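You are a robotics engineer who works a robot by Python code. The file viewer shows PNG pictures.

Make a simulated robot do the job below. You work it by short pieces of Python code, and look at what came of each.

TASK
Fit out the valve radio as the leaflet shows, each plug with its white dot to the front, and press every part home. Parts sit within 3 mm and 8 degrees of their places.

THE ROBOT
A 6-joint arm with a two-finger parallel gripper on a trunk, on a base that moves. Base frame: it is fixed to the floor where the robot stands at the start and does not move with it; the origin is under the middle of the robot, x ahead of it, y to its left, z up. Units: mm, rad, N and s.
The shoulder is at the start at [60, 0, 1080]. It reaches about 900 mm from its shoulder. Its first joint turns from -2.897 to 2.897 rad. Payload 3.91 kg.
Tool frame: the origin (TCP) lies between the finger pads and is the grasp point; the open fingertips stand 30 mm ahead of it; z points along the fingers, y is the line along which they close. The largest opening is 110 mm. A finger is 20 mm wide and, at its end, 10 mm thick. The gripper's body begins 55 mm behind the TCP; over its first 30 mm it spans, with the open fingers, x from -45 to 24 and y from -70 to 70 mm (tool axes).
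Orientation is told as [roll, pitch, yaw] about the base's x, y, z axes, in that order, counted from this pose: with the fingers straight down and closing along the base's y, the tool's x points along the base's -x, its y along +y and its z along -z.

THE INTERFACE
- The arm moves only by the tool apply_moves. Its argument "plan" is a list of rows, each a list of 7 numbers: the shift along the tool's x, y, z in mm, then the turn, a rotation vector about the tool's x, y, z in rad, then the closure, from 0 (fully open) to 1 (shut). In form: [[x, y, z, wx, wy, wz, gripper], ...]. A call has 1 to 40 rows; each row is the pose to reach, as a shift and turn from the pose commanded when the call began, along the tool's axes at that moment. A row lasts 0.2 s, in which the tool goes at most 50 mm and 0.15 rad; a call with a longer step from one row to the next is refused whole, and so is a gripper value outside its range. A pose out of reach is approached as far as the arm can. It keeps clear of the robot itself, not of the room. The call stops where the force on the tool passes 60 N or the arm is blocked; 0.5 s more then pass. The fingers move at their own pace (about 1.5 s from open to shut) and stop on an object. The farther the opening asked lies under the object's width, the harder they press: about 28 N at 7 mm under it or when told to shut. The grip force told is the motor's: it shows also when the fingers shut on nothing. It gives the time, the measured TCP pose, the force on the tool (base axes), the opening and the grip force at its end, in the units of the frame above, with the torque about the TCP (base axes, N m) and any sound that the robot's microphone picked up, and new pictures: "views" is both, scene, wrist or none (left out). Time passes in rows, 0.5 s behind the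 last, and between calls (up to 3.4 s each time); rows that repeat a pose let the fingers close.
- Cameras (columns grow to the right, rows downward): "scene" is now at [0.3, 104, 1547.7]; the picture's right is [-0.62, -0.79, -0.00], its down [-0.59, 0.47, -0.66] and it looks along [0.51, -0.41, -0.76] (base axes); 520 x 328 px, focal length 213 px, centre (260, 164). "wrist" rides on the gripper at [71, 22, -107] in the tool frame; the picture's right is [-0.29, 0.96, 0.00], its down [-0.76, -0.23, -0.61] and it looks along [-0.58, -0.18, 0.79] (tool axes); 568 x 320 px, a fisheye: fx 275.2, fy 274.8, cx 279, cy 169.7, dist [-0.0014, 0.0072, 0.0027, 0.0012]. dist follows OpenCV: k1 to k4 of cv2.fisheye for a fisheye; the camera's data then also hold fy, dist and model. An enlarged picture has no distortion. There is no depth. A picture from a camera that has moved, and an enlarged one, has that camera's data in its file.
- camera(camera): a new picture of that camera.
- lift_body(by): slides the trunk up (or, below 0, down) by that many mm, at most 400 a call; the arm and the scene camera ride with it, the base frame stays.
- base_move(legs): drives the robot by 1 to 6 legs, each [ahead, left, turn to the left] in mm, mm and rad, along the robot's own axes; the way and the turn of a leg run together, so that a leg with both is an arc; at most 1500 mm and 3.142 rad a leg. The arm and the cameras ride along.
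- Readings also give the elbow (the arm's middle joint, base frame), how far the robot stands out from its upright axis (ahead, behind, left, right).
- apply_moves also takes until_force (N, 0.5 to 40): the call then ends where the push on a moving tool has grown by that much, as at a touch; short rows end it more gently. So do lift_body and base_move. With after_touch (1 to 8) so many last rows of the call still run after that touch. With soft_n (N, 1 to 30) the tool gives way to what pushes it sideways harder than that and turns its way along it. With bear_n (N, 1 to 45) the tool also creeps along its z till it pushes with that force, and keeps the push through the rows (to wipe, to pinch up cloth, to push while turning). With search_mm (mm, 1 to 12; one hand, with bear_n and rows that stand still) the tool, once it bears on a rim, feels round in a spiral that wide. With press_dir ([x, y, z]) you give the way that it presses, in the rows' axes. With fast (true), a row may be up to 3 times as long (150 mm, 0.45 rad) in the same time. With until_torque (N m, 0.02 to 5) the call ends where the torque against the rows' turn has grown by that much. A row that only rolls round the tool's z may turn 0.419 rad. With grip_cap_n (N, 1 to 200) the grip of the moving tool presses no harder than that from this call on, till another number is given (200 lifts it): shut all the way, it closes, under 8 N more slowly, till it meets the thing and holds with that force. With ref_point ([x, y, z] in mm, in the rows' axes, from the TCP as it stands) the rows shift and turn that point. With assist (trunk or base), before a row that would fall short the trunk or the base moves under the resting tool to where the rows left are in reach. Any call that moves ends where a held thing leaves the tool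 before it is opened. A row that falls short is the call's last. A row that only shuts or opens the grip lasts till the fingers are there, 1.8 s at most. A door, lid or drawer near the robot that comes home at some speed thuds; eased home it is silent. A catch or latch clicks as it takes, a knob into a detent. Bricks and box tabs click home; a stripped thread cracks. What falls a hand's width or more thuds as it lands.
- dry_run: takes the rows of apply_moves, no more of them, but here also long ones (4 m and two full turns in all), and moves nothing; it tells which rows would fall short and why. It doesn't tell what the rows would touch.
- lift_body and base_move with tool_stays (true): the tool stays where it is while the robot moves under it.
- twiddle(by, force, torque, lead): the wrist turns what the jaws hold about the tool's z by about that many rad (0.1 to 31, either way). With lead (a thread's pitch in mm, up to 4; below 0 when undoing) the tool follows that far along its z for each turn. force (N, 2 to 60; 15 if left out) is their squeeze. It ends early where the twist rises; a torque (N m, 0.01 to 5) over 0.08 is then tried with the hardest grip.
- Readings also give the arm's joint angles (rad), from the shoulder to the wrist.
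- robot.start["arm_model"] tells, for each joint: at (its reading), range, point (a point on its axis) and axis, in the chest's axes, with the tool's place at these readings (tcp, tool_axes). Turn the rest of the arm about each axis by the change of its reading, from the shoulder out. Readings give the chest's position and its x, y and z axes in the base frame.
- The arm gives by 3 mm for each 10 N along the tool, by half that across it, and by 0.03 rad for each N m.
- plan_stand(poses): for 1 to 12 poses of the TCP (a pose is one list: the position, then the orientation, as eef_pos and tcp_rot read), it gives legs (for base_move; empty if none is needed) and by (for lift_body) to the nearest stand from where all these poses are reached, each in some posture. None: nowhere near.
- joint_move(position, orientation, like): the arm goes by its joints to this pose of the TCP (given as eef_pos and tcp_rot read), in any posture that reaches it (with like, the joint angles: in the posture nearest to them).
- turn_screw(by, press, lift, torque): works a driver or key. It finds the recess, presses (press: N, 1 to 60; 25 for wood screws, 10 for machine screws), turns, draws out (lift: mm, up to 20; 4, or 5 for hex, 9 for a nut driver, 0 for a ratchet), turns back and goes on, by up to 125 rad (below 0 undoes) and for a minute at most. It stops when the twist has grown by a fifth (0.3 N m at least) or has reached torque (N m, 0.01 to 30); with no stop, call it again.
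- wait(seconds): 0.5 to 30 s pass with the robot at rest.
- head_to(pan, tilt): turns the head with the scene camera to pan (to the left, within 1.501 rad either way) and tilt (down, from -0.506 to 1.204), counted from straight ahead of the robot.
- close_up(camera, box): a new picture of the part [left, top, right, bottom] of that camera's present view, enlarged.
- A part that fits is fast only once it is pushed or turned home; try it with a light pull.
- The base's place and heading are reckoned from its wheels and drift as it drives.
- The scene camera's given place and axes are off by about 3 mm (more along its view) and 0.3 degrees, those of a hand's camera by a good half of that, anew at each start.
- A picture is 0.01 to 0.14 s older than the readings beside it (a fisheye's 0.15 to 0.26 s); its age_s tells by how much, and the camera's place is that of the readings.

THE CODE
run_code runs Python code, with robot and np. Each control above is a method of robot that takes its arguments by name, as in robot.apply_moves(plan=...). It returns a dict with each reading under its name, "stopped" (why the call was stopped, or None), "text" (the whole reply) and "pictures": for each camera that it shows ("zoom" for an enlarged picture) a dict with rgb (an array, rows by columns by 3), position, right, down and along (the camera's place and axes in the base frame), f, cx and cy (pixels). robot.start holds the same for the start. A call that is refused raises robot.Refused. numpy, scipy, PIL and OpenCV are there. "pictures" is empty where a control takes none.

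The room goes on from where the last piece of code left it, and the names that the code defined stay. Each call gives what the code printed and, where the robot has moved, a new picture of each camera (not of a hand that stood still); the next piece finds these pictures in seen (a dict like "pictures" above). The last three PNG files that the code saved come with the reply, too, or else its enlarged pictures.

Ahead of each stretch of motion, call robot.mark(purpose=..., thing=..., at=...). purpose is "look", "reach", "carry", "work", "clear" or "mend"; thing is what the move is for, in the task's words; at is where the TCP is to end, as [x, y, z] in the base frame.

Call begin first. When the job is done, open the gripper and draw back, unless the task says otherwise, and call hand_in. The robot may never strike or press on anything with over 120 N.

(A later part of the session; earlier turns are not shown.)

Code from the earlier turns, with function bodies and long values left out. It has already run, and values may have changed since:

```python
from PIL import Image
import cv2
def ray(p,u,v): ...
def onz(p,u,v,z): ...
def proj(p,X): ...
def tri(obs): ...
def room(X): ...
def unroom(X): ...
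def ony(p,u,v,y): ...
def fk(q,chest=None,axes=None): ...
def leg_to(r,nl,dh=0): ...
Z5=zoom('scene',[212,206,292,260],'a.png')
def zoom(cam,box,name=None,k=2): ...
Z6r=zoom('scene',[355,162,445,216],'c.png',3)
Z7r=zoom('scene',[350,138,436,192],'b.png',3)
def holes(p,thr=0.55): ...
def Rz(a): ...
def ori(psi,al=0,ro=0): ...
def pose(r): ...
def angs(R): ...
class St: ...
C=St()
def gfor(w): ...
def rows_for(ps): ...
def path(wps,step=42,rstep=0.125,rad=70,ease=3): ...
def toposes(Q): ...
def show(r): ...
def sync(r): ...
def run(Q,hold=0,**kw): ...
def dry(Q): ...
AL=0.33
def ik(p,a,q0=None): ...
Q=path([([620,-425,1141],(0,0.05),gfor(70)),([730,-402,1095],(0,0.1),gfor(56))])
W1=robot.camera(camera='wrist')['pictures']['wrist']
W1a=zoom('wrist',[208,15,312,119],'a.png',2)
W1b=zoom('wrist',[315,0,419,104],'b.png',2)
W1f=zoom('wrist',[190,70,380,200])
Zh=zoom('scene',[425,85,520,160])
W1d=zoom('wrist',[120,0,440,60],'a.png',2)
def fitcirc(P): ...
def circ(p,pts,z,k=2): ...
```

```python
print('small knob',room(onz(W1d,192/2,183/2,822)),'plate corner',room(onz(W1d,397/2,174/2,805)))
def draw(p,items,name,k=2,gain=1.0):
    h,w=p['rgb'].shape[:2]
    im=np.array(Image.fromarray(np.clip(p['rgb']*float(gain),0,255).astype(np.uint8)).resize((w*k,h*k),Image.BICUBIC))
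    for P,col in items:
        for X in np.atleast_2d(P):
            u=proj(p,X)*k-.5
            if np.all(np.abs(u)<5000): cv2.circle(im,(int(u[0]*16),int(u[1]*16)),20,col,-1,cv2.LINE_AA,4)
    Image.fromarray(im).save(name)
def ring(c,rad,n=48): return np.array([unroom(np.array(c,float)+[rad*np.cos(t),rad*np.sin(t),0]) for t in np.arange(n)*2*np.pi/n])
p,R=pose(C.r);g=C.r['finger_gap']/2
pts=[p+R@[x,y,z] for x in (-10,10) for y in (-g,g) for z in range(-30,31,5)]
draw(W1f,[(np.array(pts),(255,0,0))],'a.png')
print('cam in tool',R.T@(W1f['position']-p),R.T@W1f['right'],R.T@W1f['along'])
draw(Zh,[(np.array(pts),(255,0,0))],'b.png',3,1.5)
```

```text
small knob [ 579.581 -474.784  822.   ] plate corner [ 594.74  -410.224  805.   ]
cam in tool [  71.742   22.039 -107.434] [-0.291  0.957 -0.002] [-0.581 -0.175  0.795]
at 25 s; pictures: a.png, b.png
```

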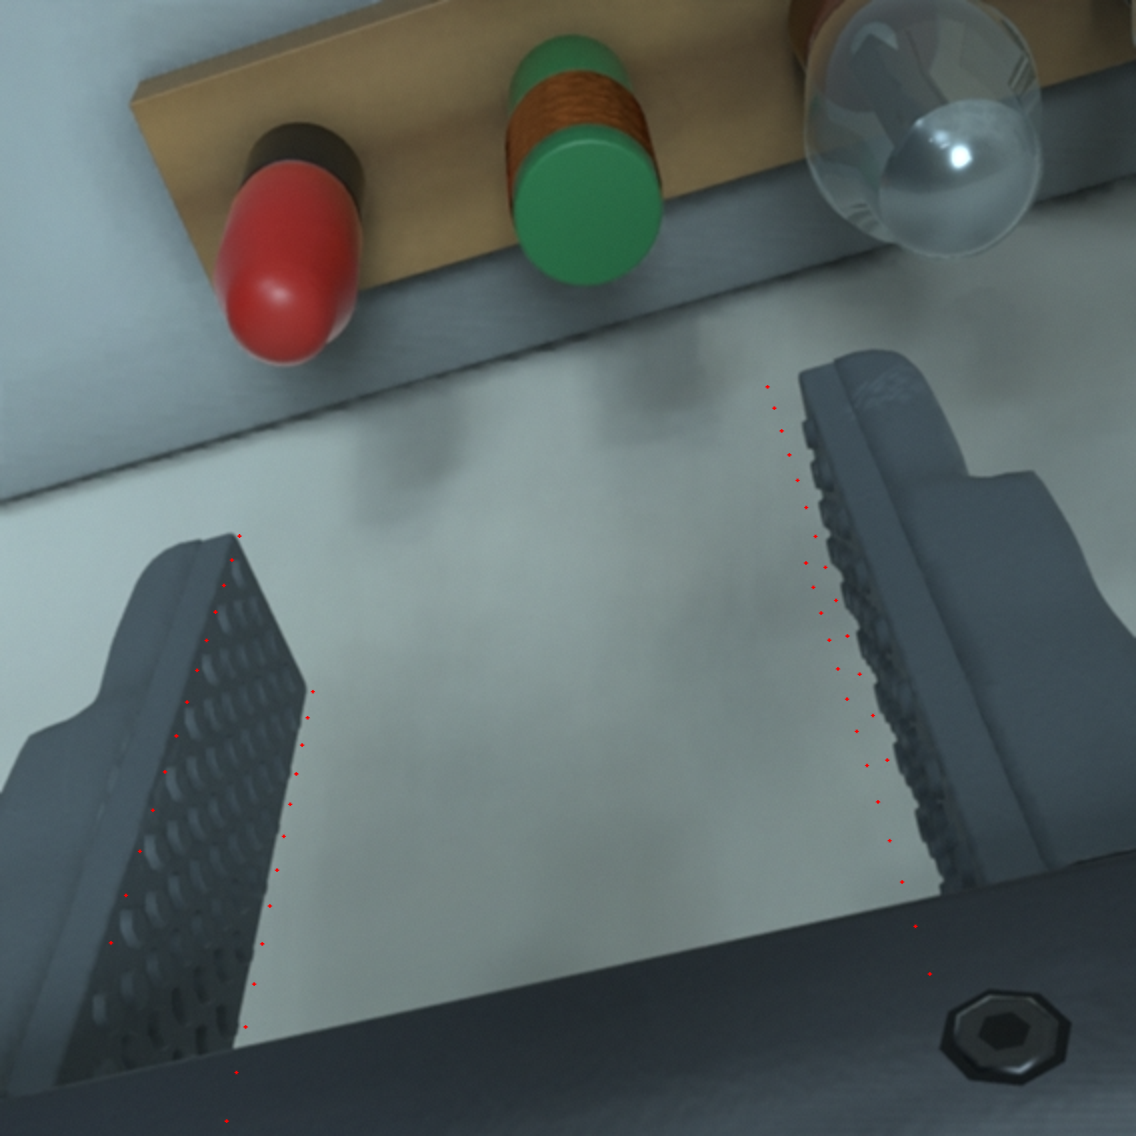

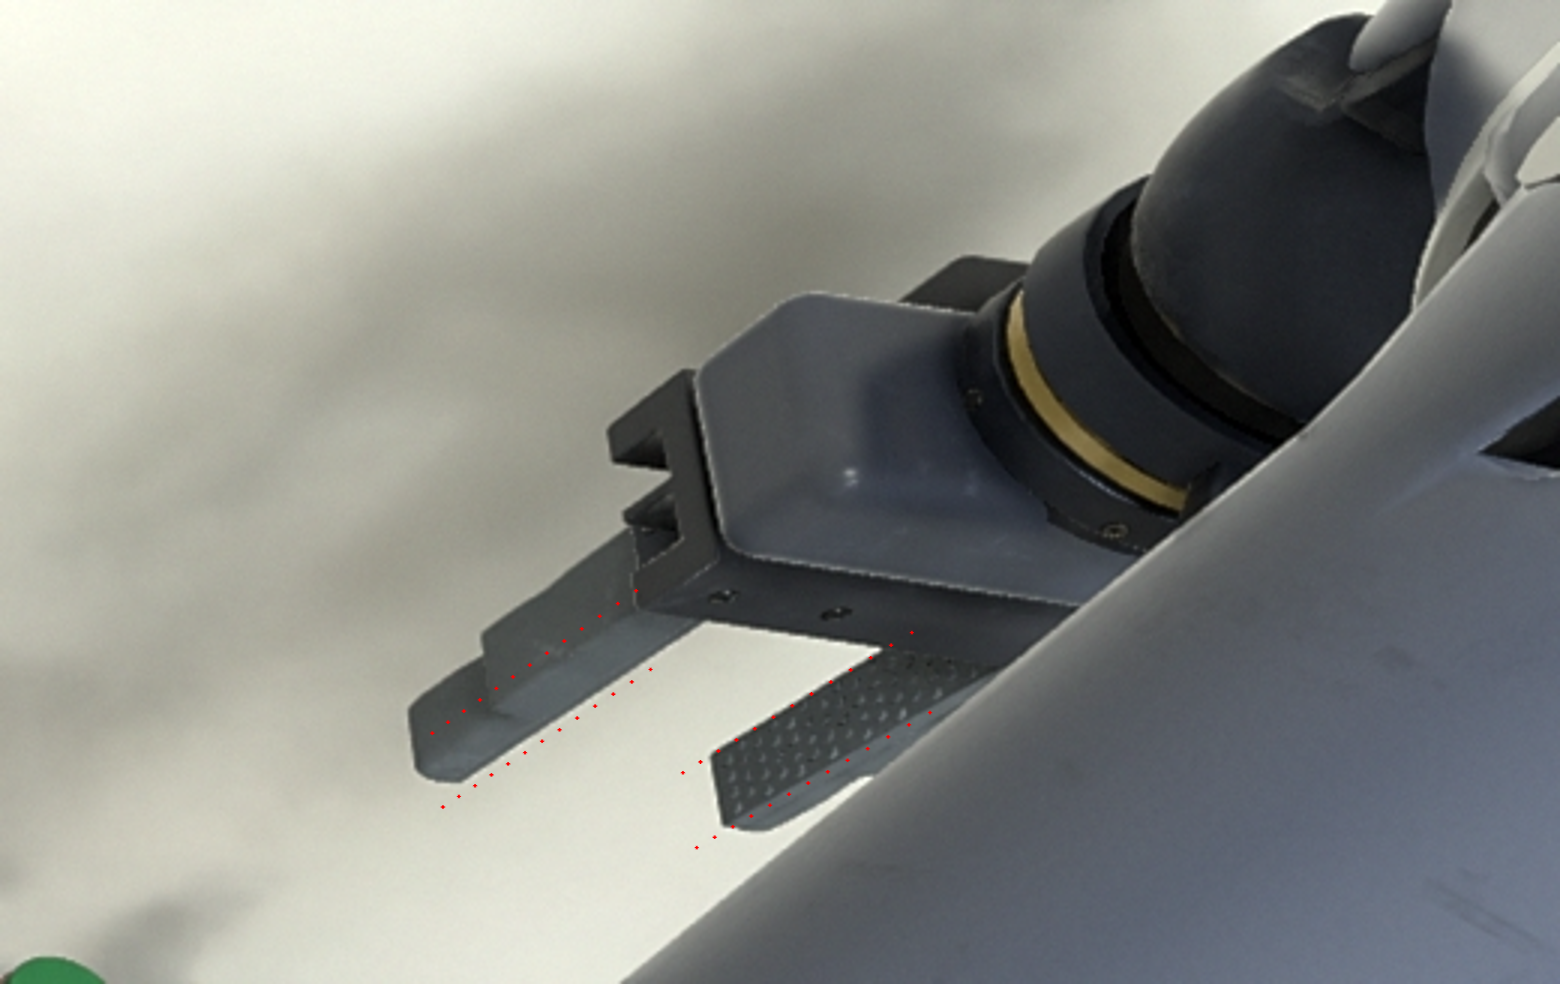

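```python
def intool(pic,u,v,ax,val,pR=None):
    p,R=pR or pose(C.r);o,d=ray(pic,u,v);o=R.T@(o-p);d=R.T@d;return o+d*(val-o[ax])/d[ax]
print('tips',[intool(W1f,u/2,v/2,2,30) for u,v in [(234,533),(307,689),(800,373)]])
print('outer',[intool(W1f,u/2,v/2,0,10) for u,v in [(925,375),(968,475),(1032,472),(1100,585),(1134,636)]],intool(W1,1205/3,528/3,0,10))
print('outerL',[intool(W1f,u/2,v/2,0,10) for u,v in [(140,580),(98,700),(30,736),(2,790)]],intool(W1,500/3,670/3,0,10))
def prof(c,pr): return np.vstack([ring([c[0],c[1],c[2]+z],rr,40) for z,rr in pr])
PR={'green':[(0,14.7),(26,15.8),(60,15.8),(68,15)],'red':[(0,14.7),(24,14.7),(32,16),(62,16),(72,11.5),(82,.5)],
'tall':[(0,14.7),(24,14.7),(50,20),(68,23),(80,20),(92,15),(104,.5)],'round':[(0,14.7),(24,14.7),(45,19.5),(64,23),(76,19.6),(87,.5)]}
RK={'red':(775.0,-463.9),'green':(775.5,-395.9),'tall':(776.3,-327.9),'round':(777.1,-260.0)}
b=circ(Z5,[(843,478),(860,508),(898,520),(935,507),(953,478)],821,3);print(b);off=b[:2]-RK['green']
draw(Z5,[(prof([*(RK[k]+off),821],PR[k]),(255,255,0)) for k in RK],'a.png',3)
b=circ(Z6r,[(808,517),(796,555),(822,606),(880,631),(920,620)],821,3);print(b);off=b[:2]-RK['green']
draw(Z6r,[(prof([*(RK[k]+off),821],PR[k]),(255,255,0)) for k in RK],'b.png',3)
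```

```text
tips [array([ 10.494, -27.798,  30.   ]), array([ -9.493, -27.887,  30.   ]), array([10.451, 30.64 , 30.   ])]
outer [array([10.   , 41.014, 23.175]), array([10.   , 40.265,  3.284]), array([10.   , 44.748,  1.114]), array([ 10.   ,  44.741, -16.502]), array([ 10.   ,  44.922, -23.242])] [ 10.     45.121 -42.305]
outerL [array([ 10.   , -37.743,  26.333]), array([ 10.   , -36.99 ,   4.436]), array([ 10.  , -42.87,   1.29]), array([ 10.   , -43.275,  -6.396])] [ 10.    -42.85  -40.034]
[ 777.53  -403.603   13.941    0.088]
[ 781.886 -400.81    15.253    0.368]
at 25 s; pictures: a.png, b.png
```

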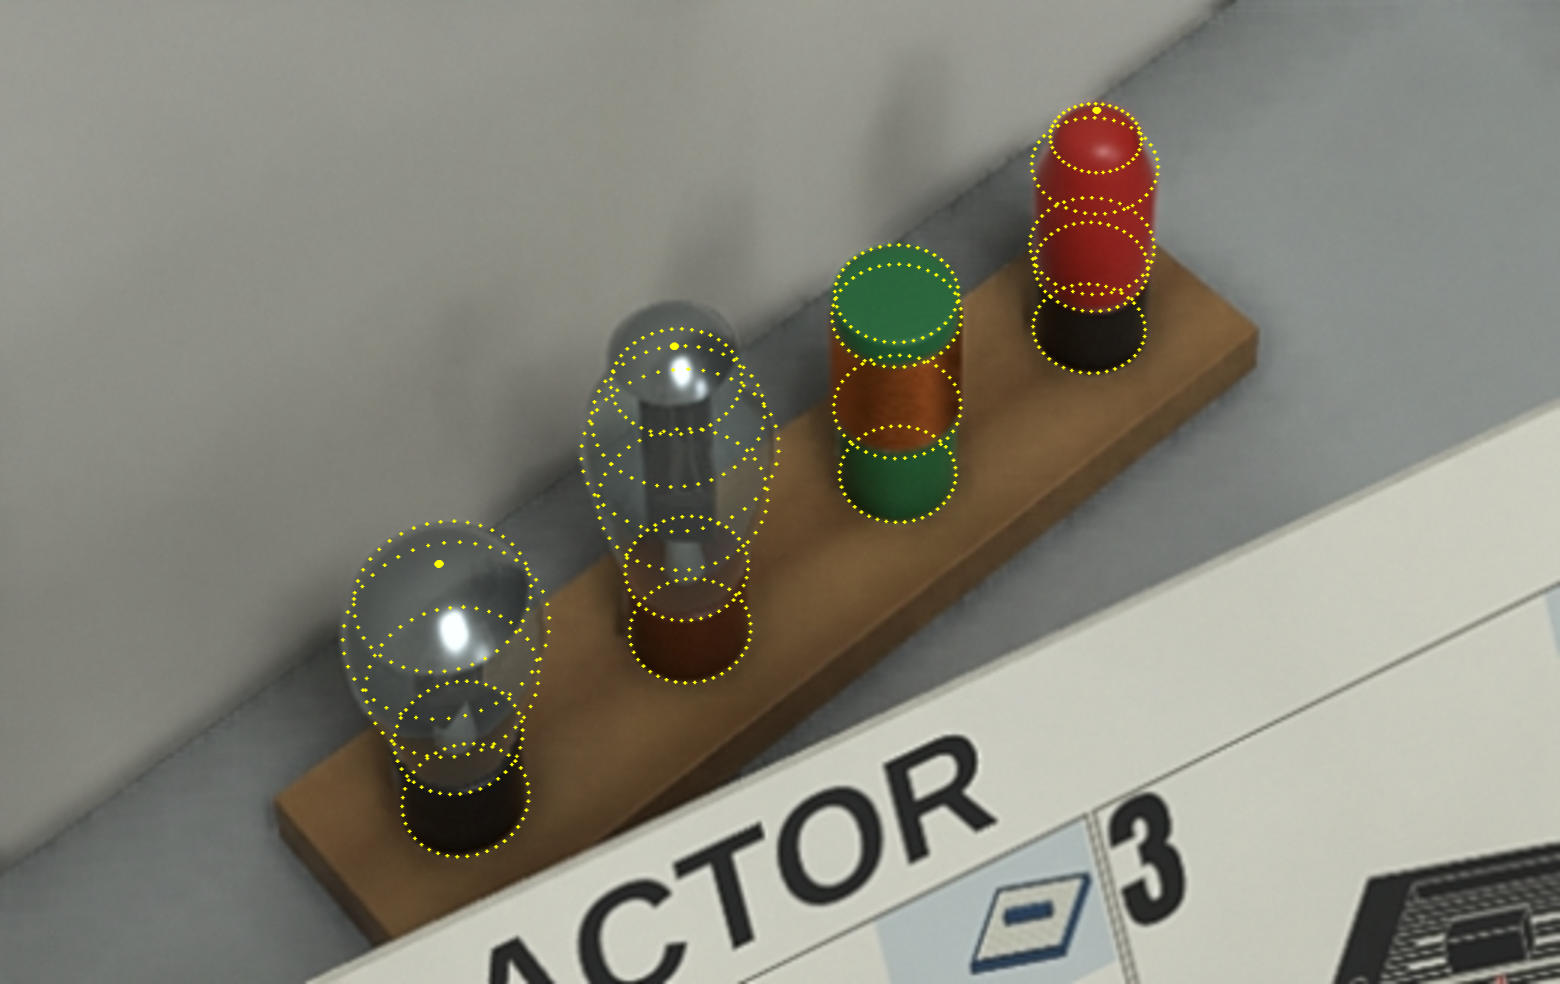

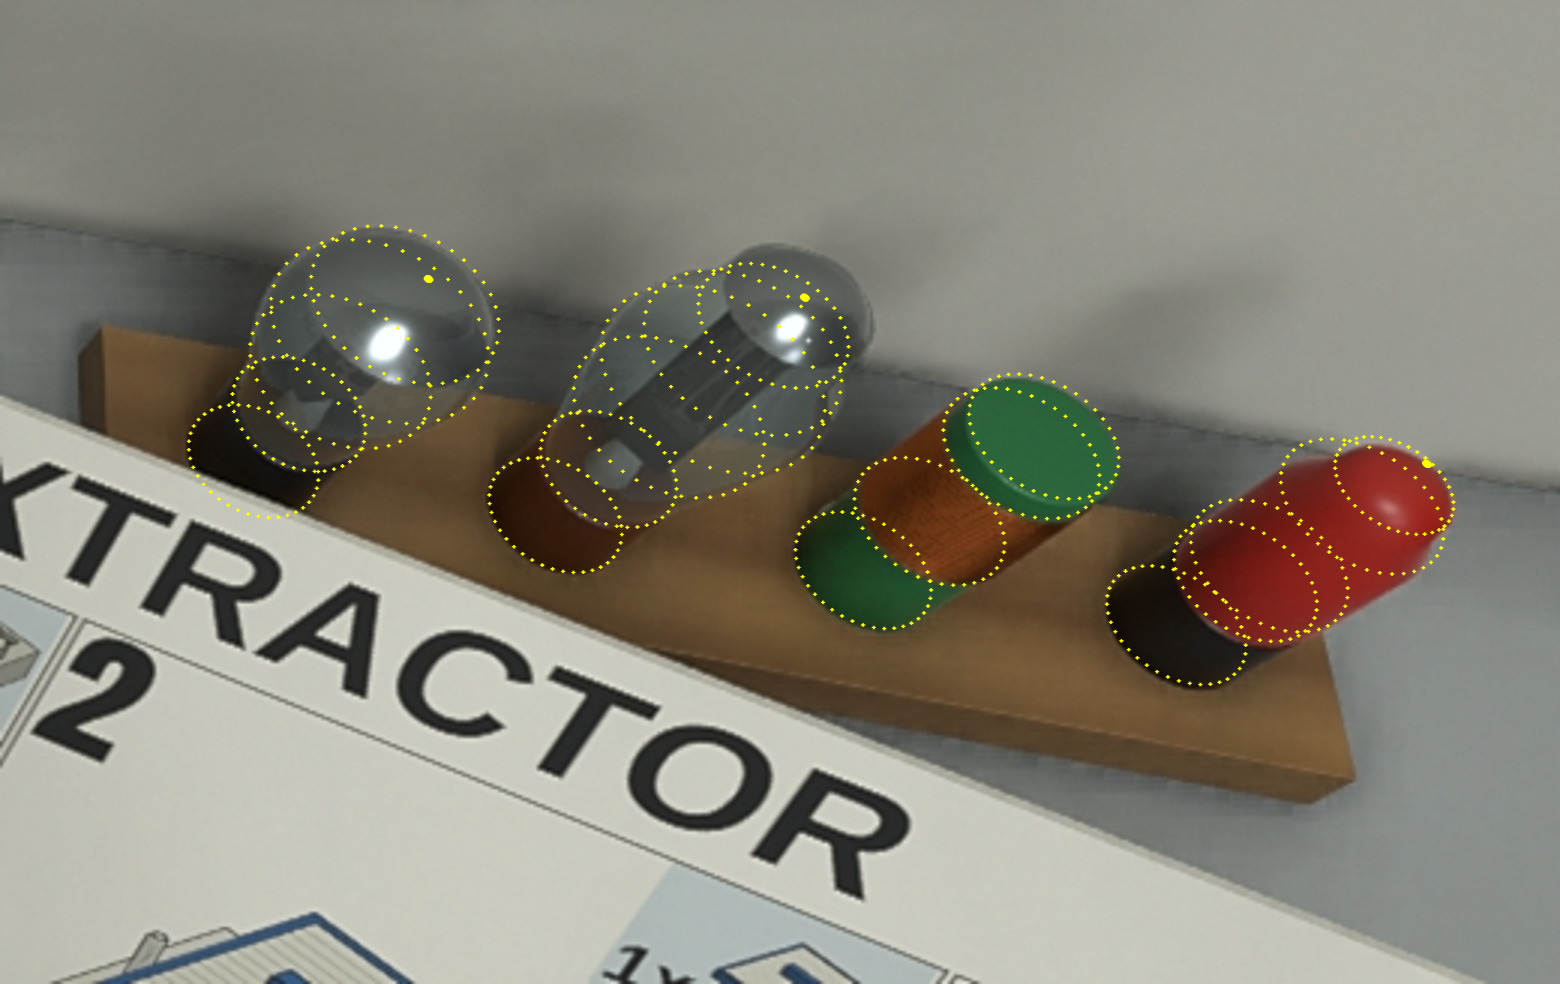

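```python
ZR=821;PS=-0.010
def gp(k,h,zp):  # TCP so that the pad's middle line meets the plug's axis at height h, zp ahead of the TCP
    return np.array([RK[k][0]-zp*np.sin(AL),RK[k][1],ZR+h+zp*np.cos(AL)])
G=gp('green',48,19);print(G)
r=run(path([(G+[0,0,110],(PS,AL),gfor(44)),(G+[0,0,42],(PS,AL),gfor(44))],step=32,rad=40))
def look(cam,X,half,name=None,k=2):
    f=robot.camera(camera=cam)['pictures'][cam];X=unroom(X);u=proj(f,X)
    d=X-f['position'];s=half*f['f']/(np.linalg.norm(d) if cam=='wrist' else d@f['along'])
    h,w=f['rgb'].shape[:2]
    u=np.clip(u,[8,8],[w-8,h-8]);sx=min(s,u[0],w-u[0]);sy=min(s,u[1],h-u[1])
    p=zoom(cam,[u[0]-sx,u[1]-sy,u[0]+sx,u[1]+sy],name,k);p['tool']=pose(C.r);return p
W2=look('wrist',[*RK['green'],ZR+45],55)
draw(W2,[(prof([RK['green'][0],RK['green'][1]+1.4,ZR],PR['green']),(255,255,0))],'a.png')
```

```text
[ 769.343 -395.9    886.975]
t 27.0 tcp [ 769.2 -394.1  929.5] ang [-0.006  0.333  0.003] F [ 0.2  0.5 -1.6] T [ 0.01  0.03 -0.01] gap 43.8 gf 0.0 stop None q [0.656, 0.939, 0.0, 1.421, 0.389, 0.546, -0.953]
  > joints allow a turn about the tool's z of: [3.84, -2.094]
at 27 s; pictures: scene, wrist, a.png
```

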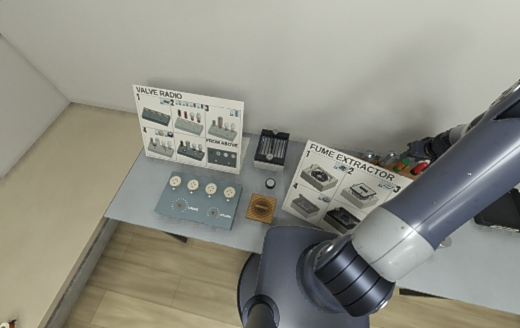

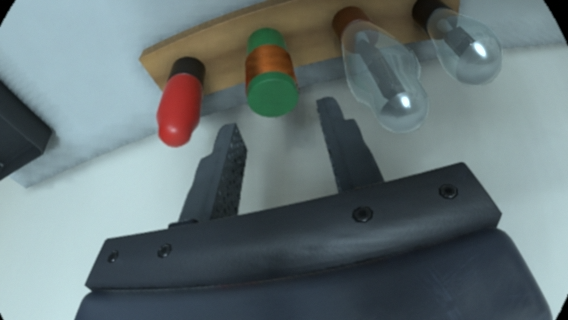

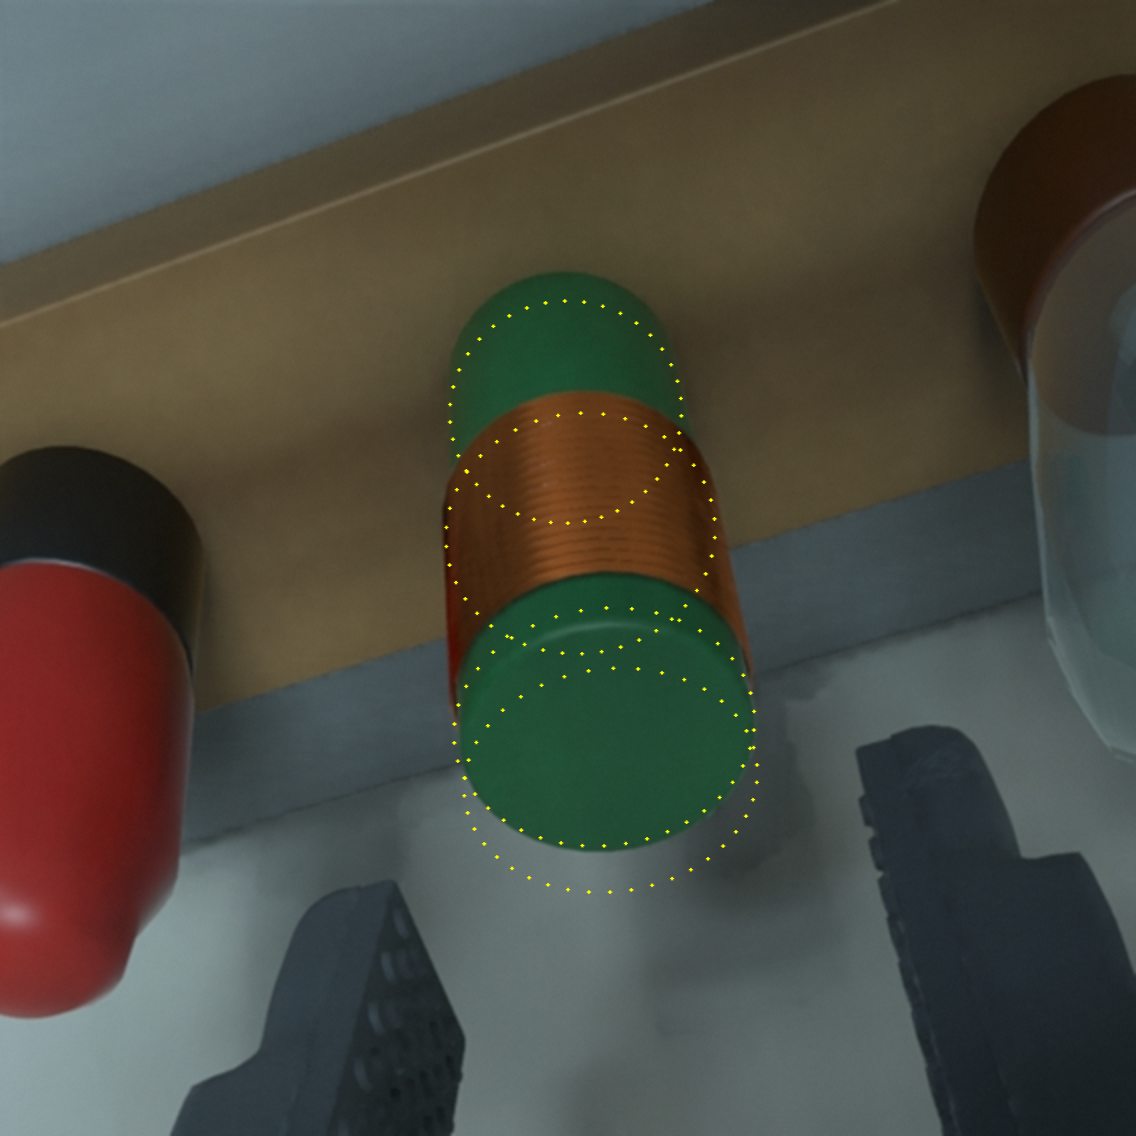

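```python
print(W2['age_s'])
W2n=look('wrist',[*RK['green'],ZR+45],55)
print(np.abs(W2n['rgb'].astype(float)-W2['rgb']).mean(),W2n['position'],W2['position'])
for z in (800,806,812,821):
    print(z,circ(W1a,[(735,470),(762,407),(838,373),(900,397),(932,450)],z),circ(W2,[(449,380),(480,306),(564,271),(640,298),(677,362)],z))
for z in (870,876,882,889):
    print(z,circ(W1a,[(743,668),(863,784),(985,660),(863,545),(778,752),(950,745)],z),circ(W2,[(458,735),(500,820),(600,852),(705,818),(753,730),(605,618)],z))
W2b=look('wrist',[776,-295,860],70,'a.png')
W2r=look('wrist',[770,-464,840],55,'b.png')
```

```text
0.18
1.7300965416914633 [ 377.4 -664.8 1008.1] [ 377.4 -664.8 1008.1]
800 [ 782.423 -395.362   15.449    0.041] [ 783.391 -395.972   15.955    0.041]
806 [ 780.402 -395.13    15.214    0.04 ] [ 780.067 -395.267   15.495    0.04 ]
812 [ 778.38  -394.898   14.98     0.04 ] [ 776.743 -394.561   15.035    0.039]
821 [ 775.348 -394.55    14.628    0.039] [ 771.758 -393.503   14.345    0.037]
870 [ 783.27  -395.412   16.151    0.02 ] [ 785.938 -396.599   17.009    0.115]
876 [ 780.798 -395.13    15.853    0.02 ] [ 780.818 -395.508   16.27     0.11 ]
882 [ 778.326 -394.847   15.555    0.019] [ 775.699 -394.418   15.531    0.105]
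889 [ 775.443 -394.517   15.208    0.019] [ 769.727 -393.146   14.669    0.099]
at 27 s; pictures: a.png, b.png
```

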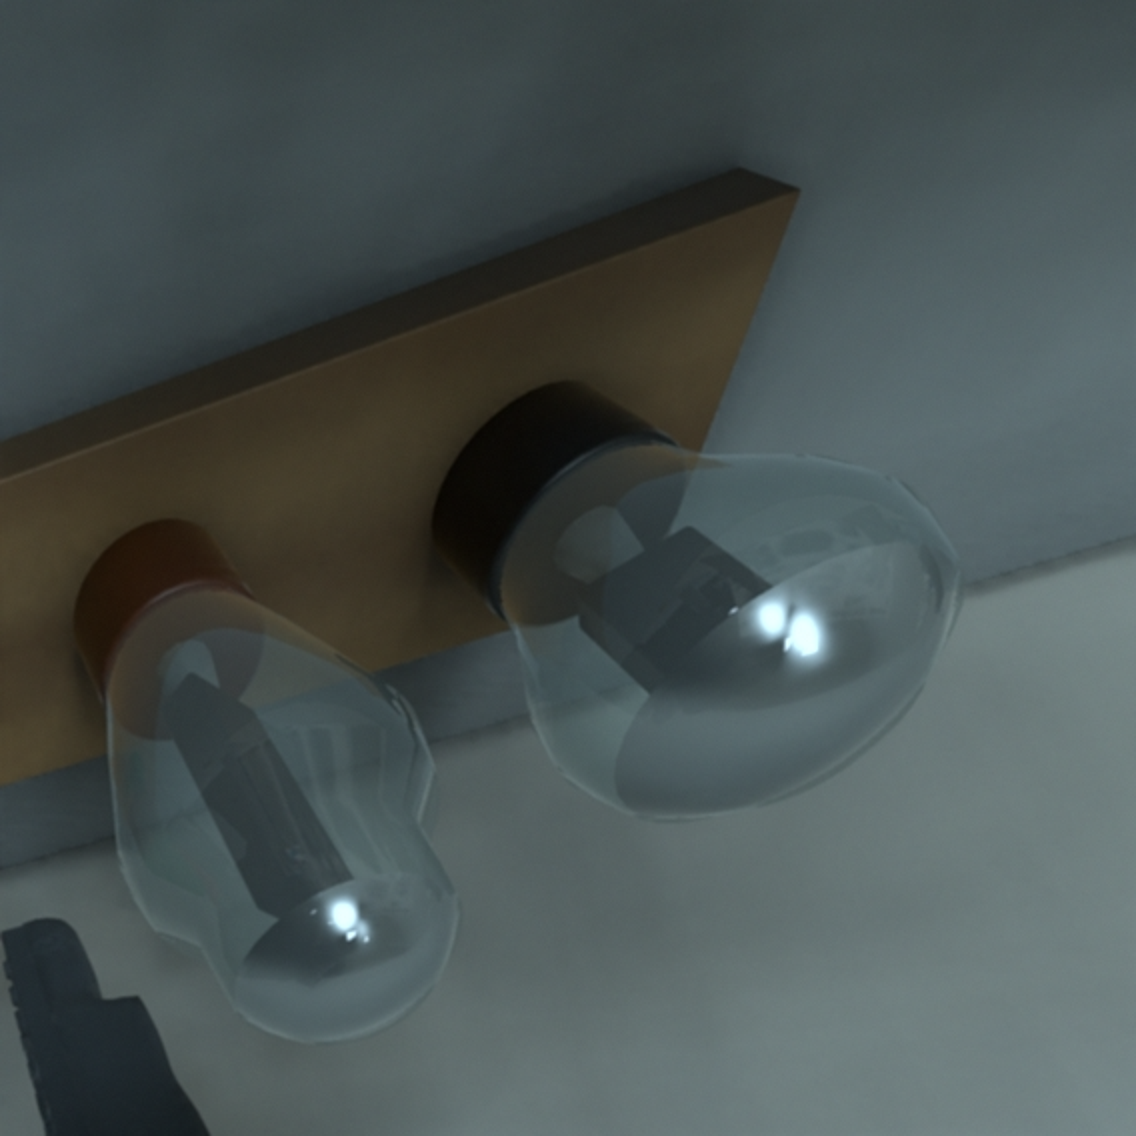

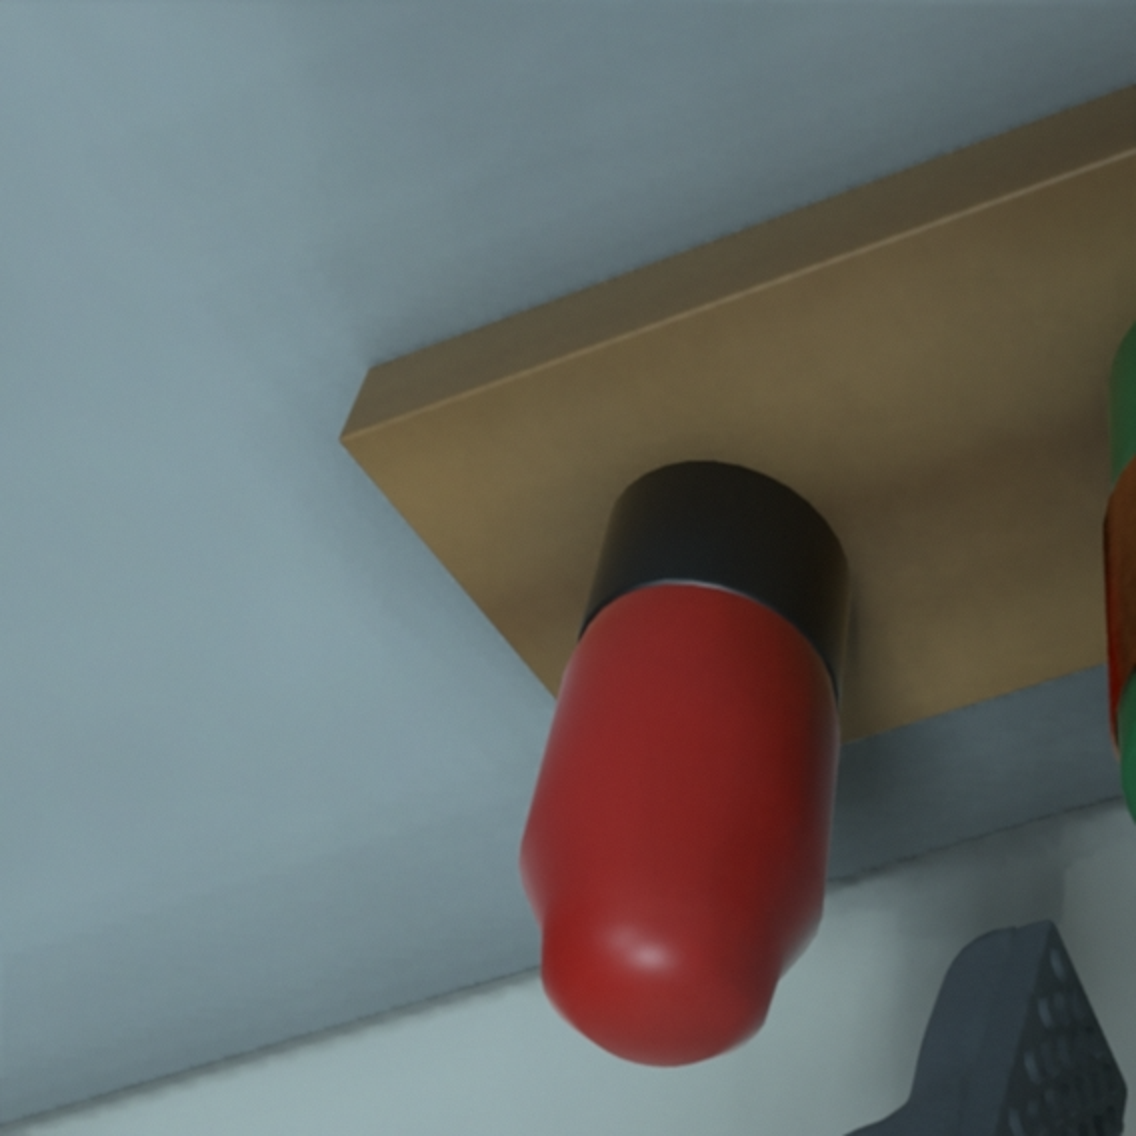

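```python
for z in (808,812,816):
    a=[room(onz(p,u/2,v/2,z)) for p,u,v in [(W1a,113,488),(W1b,834,173),(W2r,340,439),(W2b,800,190)]]
    print(z,a,np.linalg.norm(a[0]-a[1]),np.linalg.norm(a[2]-a[3]),(a[2]-a[3])[0]/274)
z=812
print('red',circ(W2r,[(612,511),(645,474),(705,460),(790,490),(847,560)],z),'tall',circ(W2b,[(75,620),(100,555),(168,518),(207,536),(78,645)],z),'round',circ(W2b,[(441,551),(433,517),(480,428),(565,382),(590,386)],z))
print('table',[room(onz(W2r,371/2,368/2,z)) for z in (790,795)])
```

```text
808 [array([ 748.367, -498.73 ,  808.   ]), array([ 751.192, -220.847,  808.   ]), array([ 747.096, -499.278,  808.   ]), array([ 750.021, -220.219,  808.   ])] 277.8982782883737 279.0743748965953 -0.01067520471441022
812 [array([ 747.343, -497.505,  812.   ]), array([ 750.139, -222.491,  812.   ]), array([ 745.517, -496.724,  812.   ]), array([ 748.384, -223.243,  812.   ])] 275.0289104175593 273.4956767477379 -0.01046180731882022
816 [array([ 746.32, -496.28,  816.  ]), array([ 749.086, -224.135,  816.   ]), array([ 743.938, -494.17 ,  816.   ]), array([ 746.746, -226.267,  816.   ])] 272.15954254674506 267.91697859888046 -0.010248409923229803
red [ 776.361 -464.004   15.21     0.108] tall [ 777.134 -325.778   14.645    0.159] round [ 778.079 -256.602   14.775    0.064]
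table [array([ 747.767, -500.261,  790.   ]), array([ 745.941, -497.309,  795.   ])]
at 27 s; pictures: none, as the robot has not moved
```

```python
ZR=811;ZT=794
RK={'red':(776.8,-465.3),'green':(777.4,-396.1),'tall':(778.0,-327.0),'round':(778.7,-257.8)}
sync(C.r)
G=gp('green',50,19);print(G)
robot.mark(purpose='reach',thing='green coil',at=unroom(G).tolist())
Q=path([(G,(PS,AL),gfor(44))],step=14)
Qc=Q[-1:].copy();Qc[0,6]=1
r=run(np.vstack([Q,Qc]))
W3=look('wrist',[*RK['green'],ZR+35],55)
draw(W3,[(prof([RK['green'][0],RK['green'][1]+1.4,ZR],[(0,15),(70,15.5)]),(255,255,0))],'a.png')
```

```text
[ 771.243 -396.1    878.975]
t 29.2 tcp [ 771.2 -396.3  879.7] ang [-0.016  0.33  -0.   ] F [ 0.7 -0.2  0.2] T [-0.02 -0.01  0.03] gap 29.8 gf 27.5 stop None q [0.656, 1.052, 0.0, 1.393, 0.442, 0.469, -1.009]
  > joints allow a turn about the tool's z of: [4.014, -1.92]
at 29 s; pictures: scene, wrist, a.png
```

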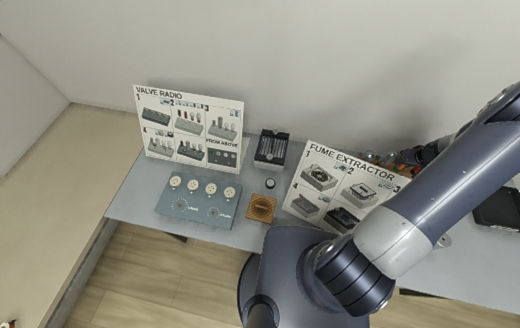

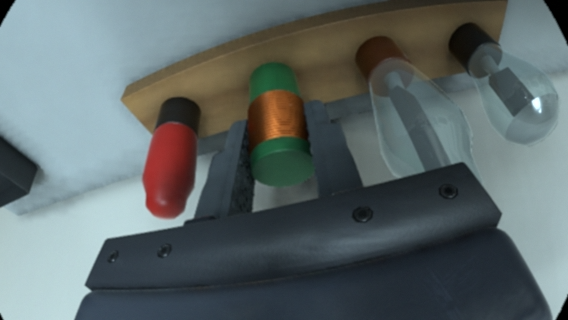

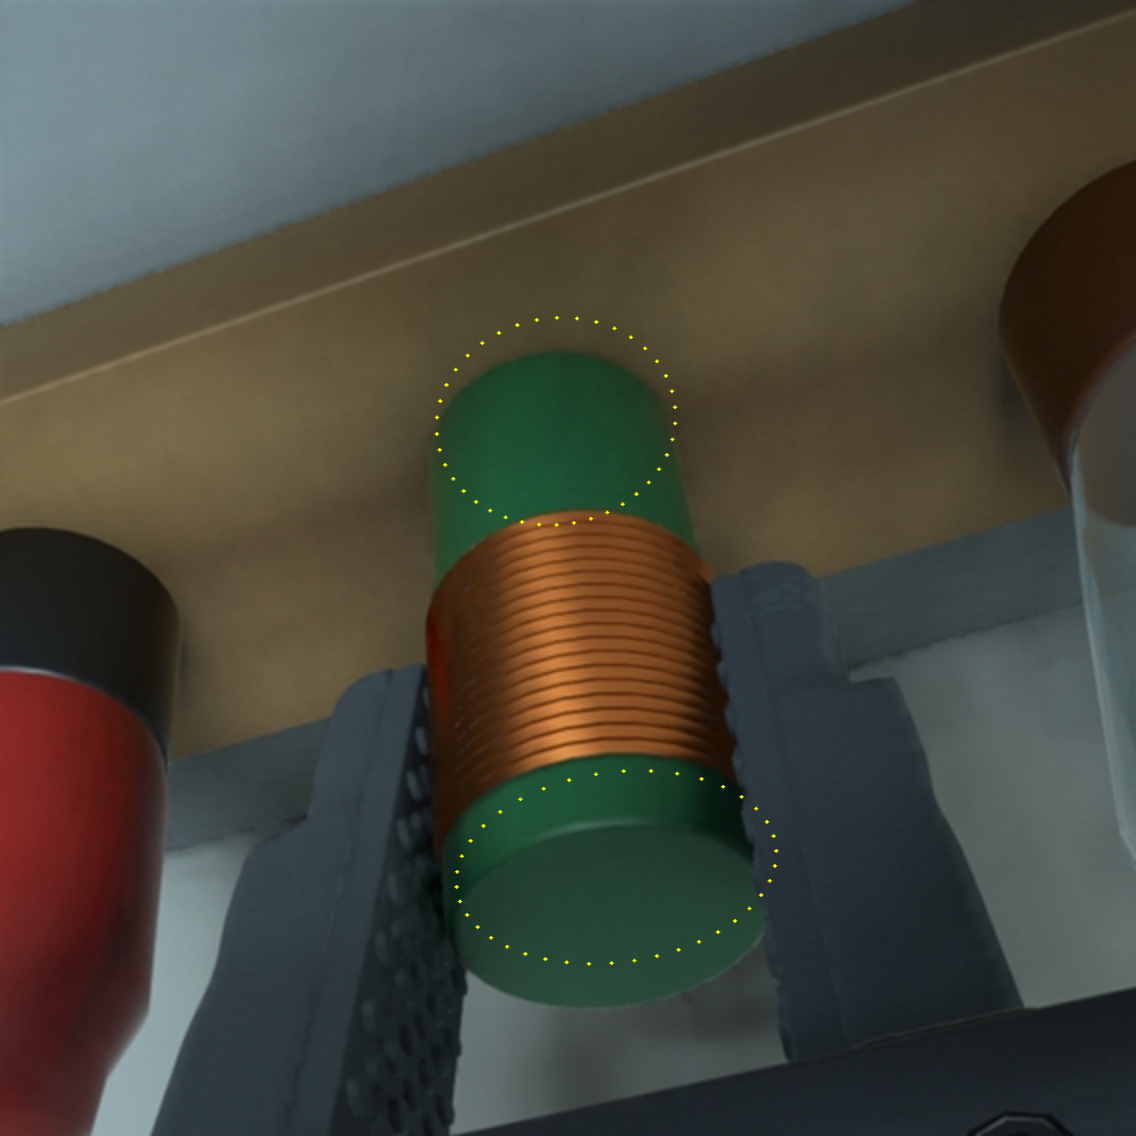

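```python
for z in (811,815,819,823):
    print(z,circ(W1a,[(735,470),(762,407),(838,373),(900,397),(932,450)],z),circ(W2,[(449,380),(480,306),(564,271),(640,298),(677,362)],z),circ(W3,[(432,450),(465,387),(560,351),(640,378),(675,435)],z))
for z in (880,884,888,892):
    print(z,circ(W1a,[(743,668),(863,784),(985,660),(863,545),(778,752),(950,745)],z),circ(W2,[(458,735),(500,820),(600,852),(705,818),(753,730),(605,618)],z),circ(W3,[(452,930),(495,987),(590,1008),(710,980),(765,925),(620,821)],z))
W3w=zoom('wrist',[110,0,520,130],'a.png')
rr=robot.camera(camera='scene');print(rr['text'],W3['age_s'],W3w['age_s'])
Zs=look('scene',[777,-396,860],90)
p,R=pose(C.r);g=C.r['finger_gap']/2+1.8
pts=[p+R@[x,y,z] for x in (-10,10) for y in (-g,g) for z in range(-30,31,5)]
draw(Zs,[(np.array(pts),(255,0,0))],'b.png',3,1.5)
```

```text
811 [ 778.717 -394.937   15.019    0.04 ] [ 777.297 -394.679   15.112    0.039] [ 782.079 -396.536   15.725    0.028]
815 [ 777.37  -394.782   14.863    0.039] [ 775.082 -394.208   14.805    0.038] [ 779.098 -395.915   15.301    0.028]
819 [ 776.022 -394.628   14.706    0.039] [ 772.866 -393.738   14.498    0.038] [ 776.117 -395.293   14.877    0.027]
823 [ 774.675 -394.473   14.55     0.038] [ 770.65  -393.268   14.192    0.037] [ 773.136 -394.672   14.452    0.026]
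880 [ 779.15  -394.941   15.655    0.019] [ 777.406 -394.782   15.778    0.107] [ 786.448 -397.584   16.605    0.187]
884 [ 777.502 -394.753   15.456    0.019] [ 773.993 -394.055   15.285    0.103] [ 780.653 -396.369   15.768    0.178]
888 [ 775.854 -394.564   15.258    0.019] [ 770.58  -393.328   14.792    0.1  ] [ 774.857 -395.155   14.93     0.168]
892 [ 774.207 -394.376   15.059    0.019] [ 767.168 -392.601   14.3      0.097] [ 769.062 -393.94    14.093    0.159]
taken 0.187 0.187
at 29 s; pictures: a.png, b.png
```

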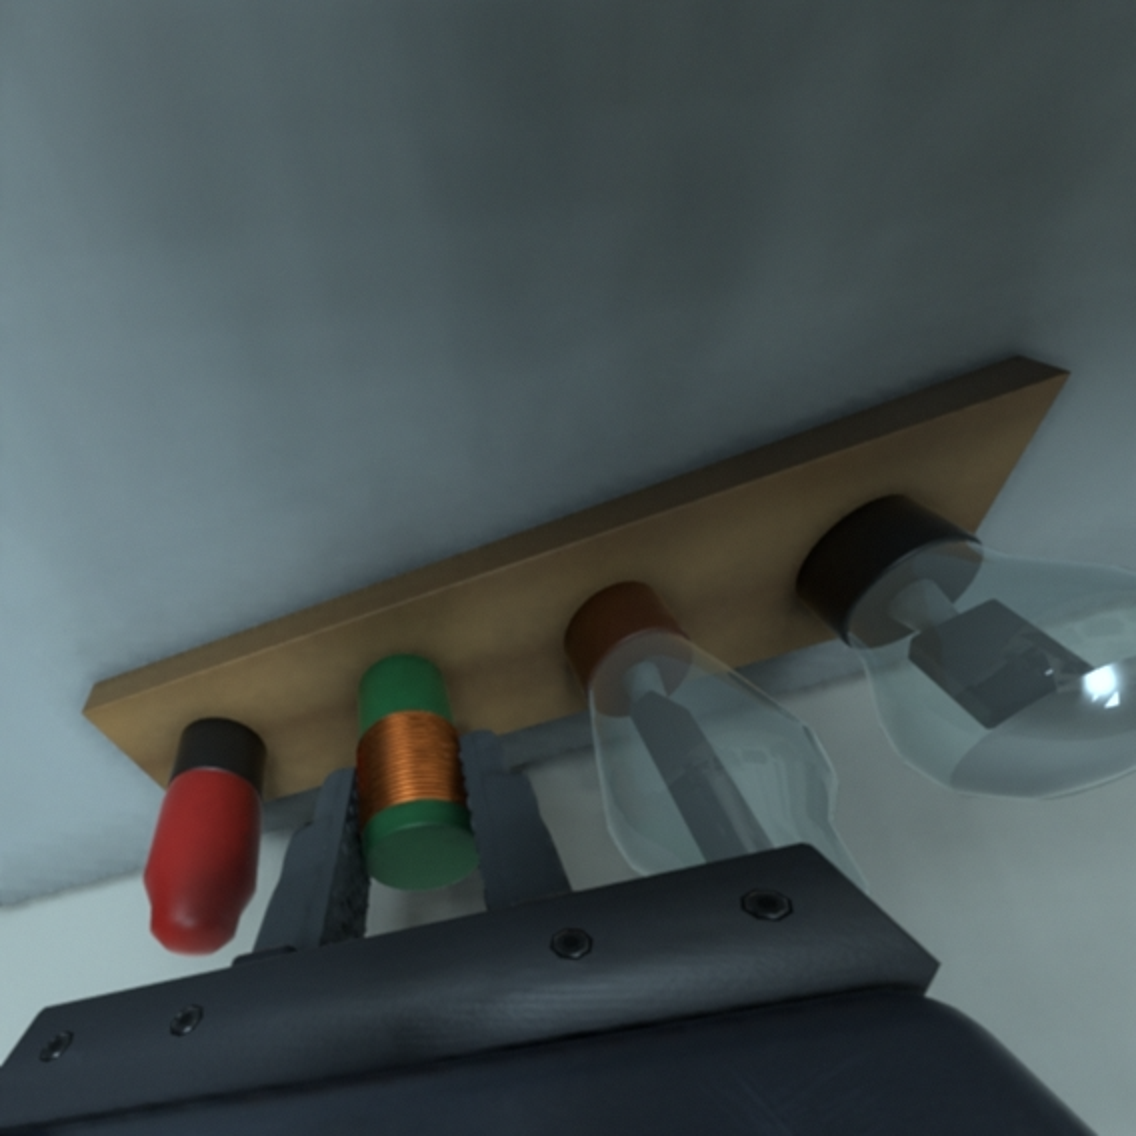

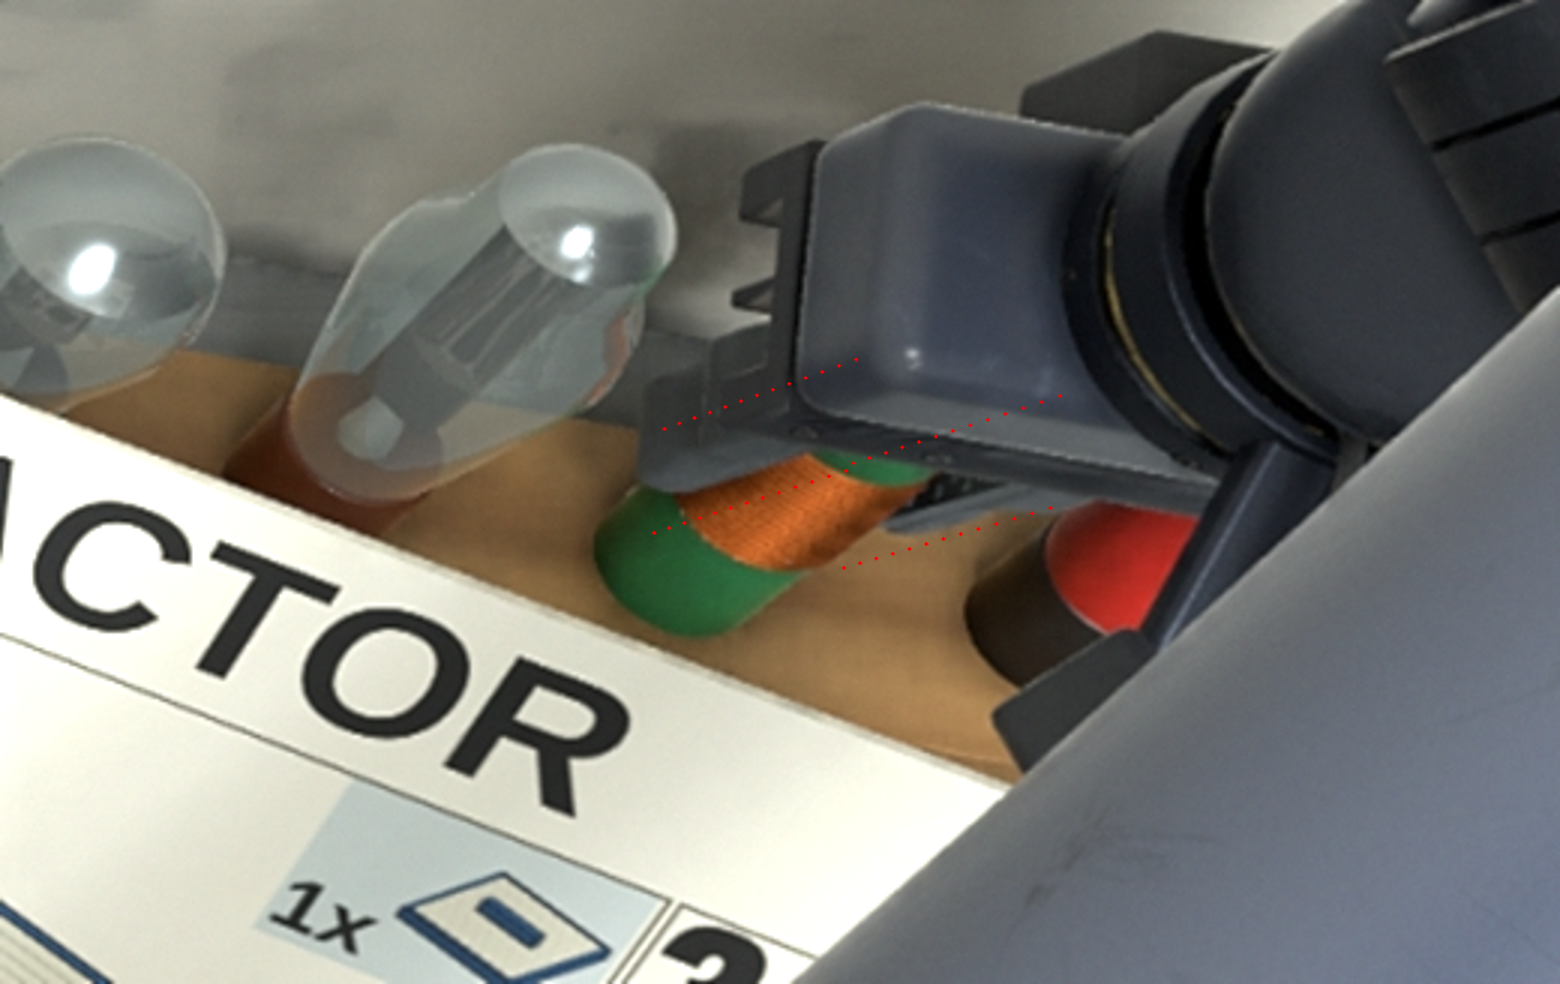

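```python
ZR=819;ZT=801
a=[room(onz(W3w,u/2,v/2,ZR)) for u,v in [(82,713),(1071,373)]];print(a,np.linalg.norm(a[0]-a[1]),(a[0]-a[1])[0]/270)
RK={'red':(775.4,-464.4),'green':(776.1,-396.4),'tall':(776.8,-328.4),'round':(777.5,-260.4)}
robot.mark(purpose='carry',thing='green coil',at=unroom([535,460,918]).tolist())
r=run(path([(G+[0,0,45],(PS,AL),1)],step=10),hold=2)
W4=look('wrist',[*RK['green'],ZR+25],45,'a.png')
```

```text
[array([ 745.734, -495.294,  819.   ]), array([ 748.742, -226.095,  819.   ])] 269.21570922554844 -0.01113959408991276
t 31.1 tcp [ 772.8 -396.3  925.3] ang [-0.016  0.33  -0.   ] F [ 0.2  0.4 -0.2] T [-0.02  0.03  0.02] gap 29.8 gf 27.9 stop None q [0.656, 0.955, 0.0, 1.408, 0.382, 0.545, -0.941]
  > mean force: [0.24, -0.15, -0.48]
  > joints allow a turn about the tool's z of: [3.84, -2.094]
at 31 s; pictures: scene, wrist, a.png
```

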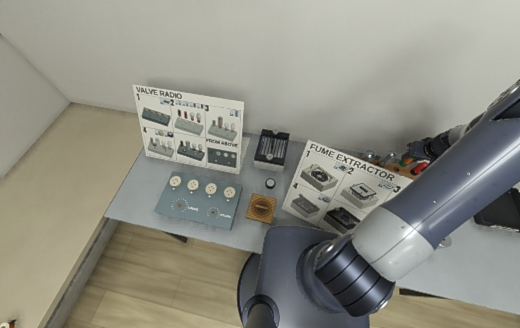

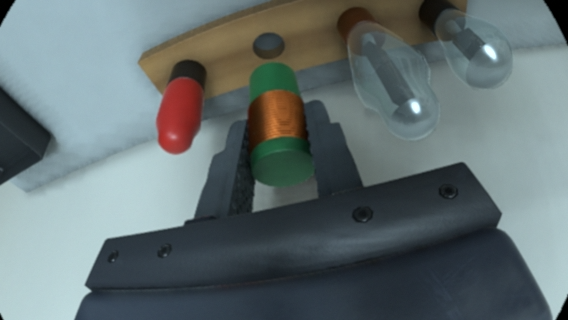

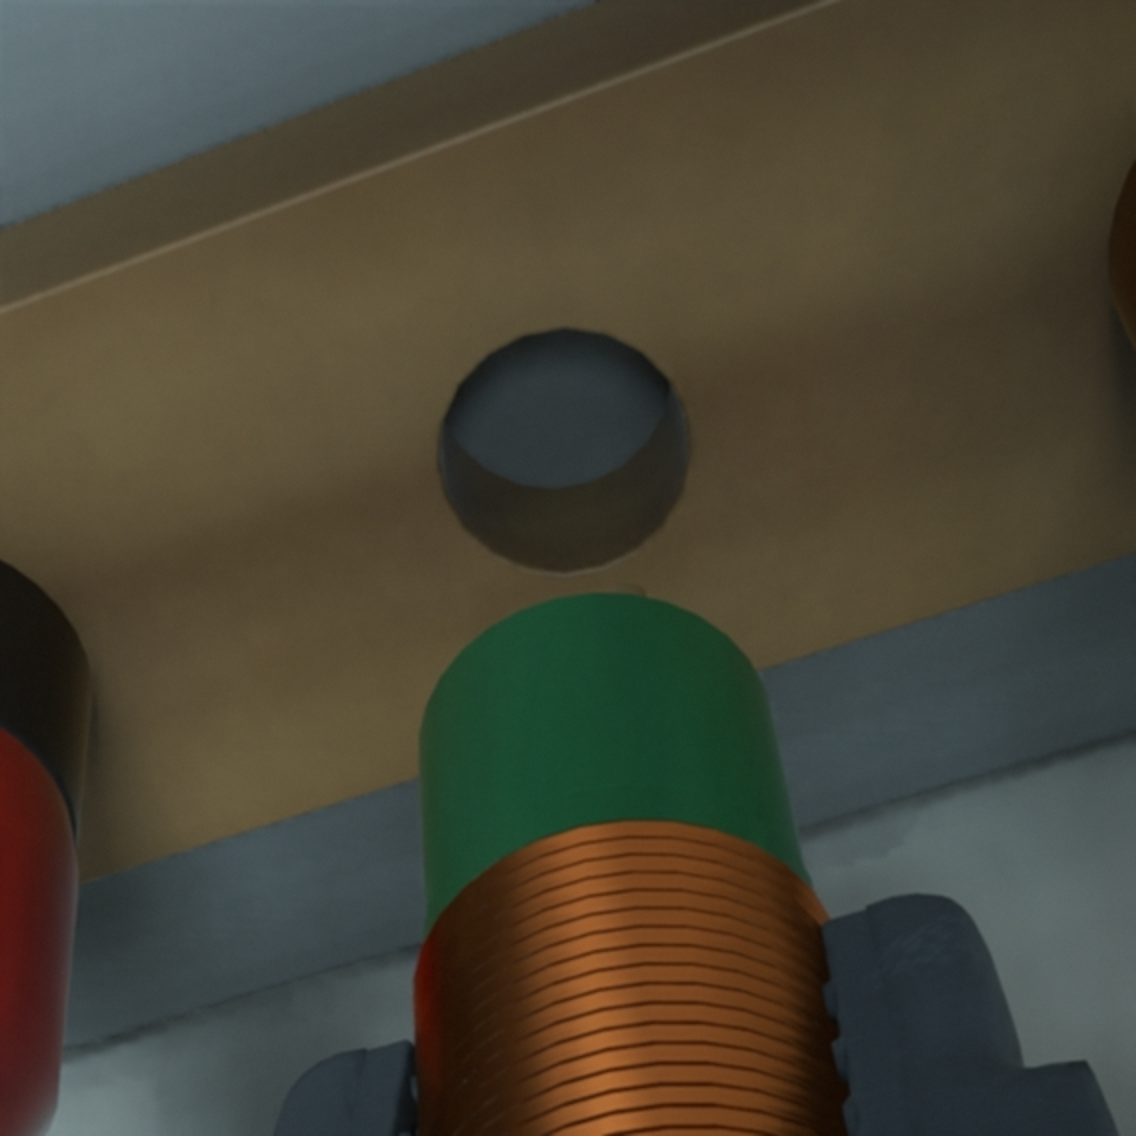

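```python
W4p=zoom('wrist',[244,45,304,105],'a.png')
draw(W4p,[],'a.png',2,2.0)
Zs=look('scene',[782,-400,870],40)
draw(Zs,[],'b.png',3,1.6)
```

```text
at 31 s; pictures: a.png, b.png
```

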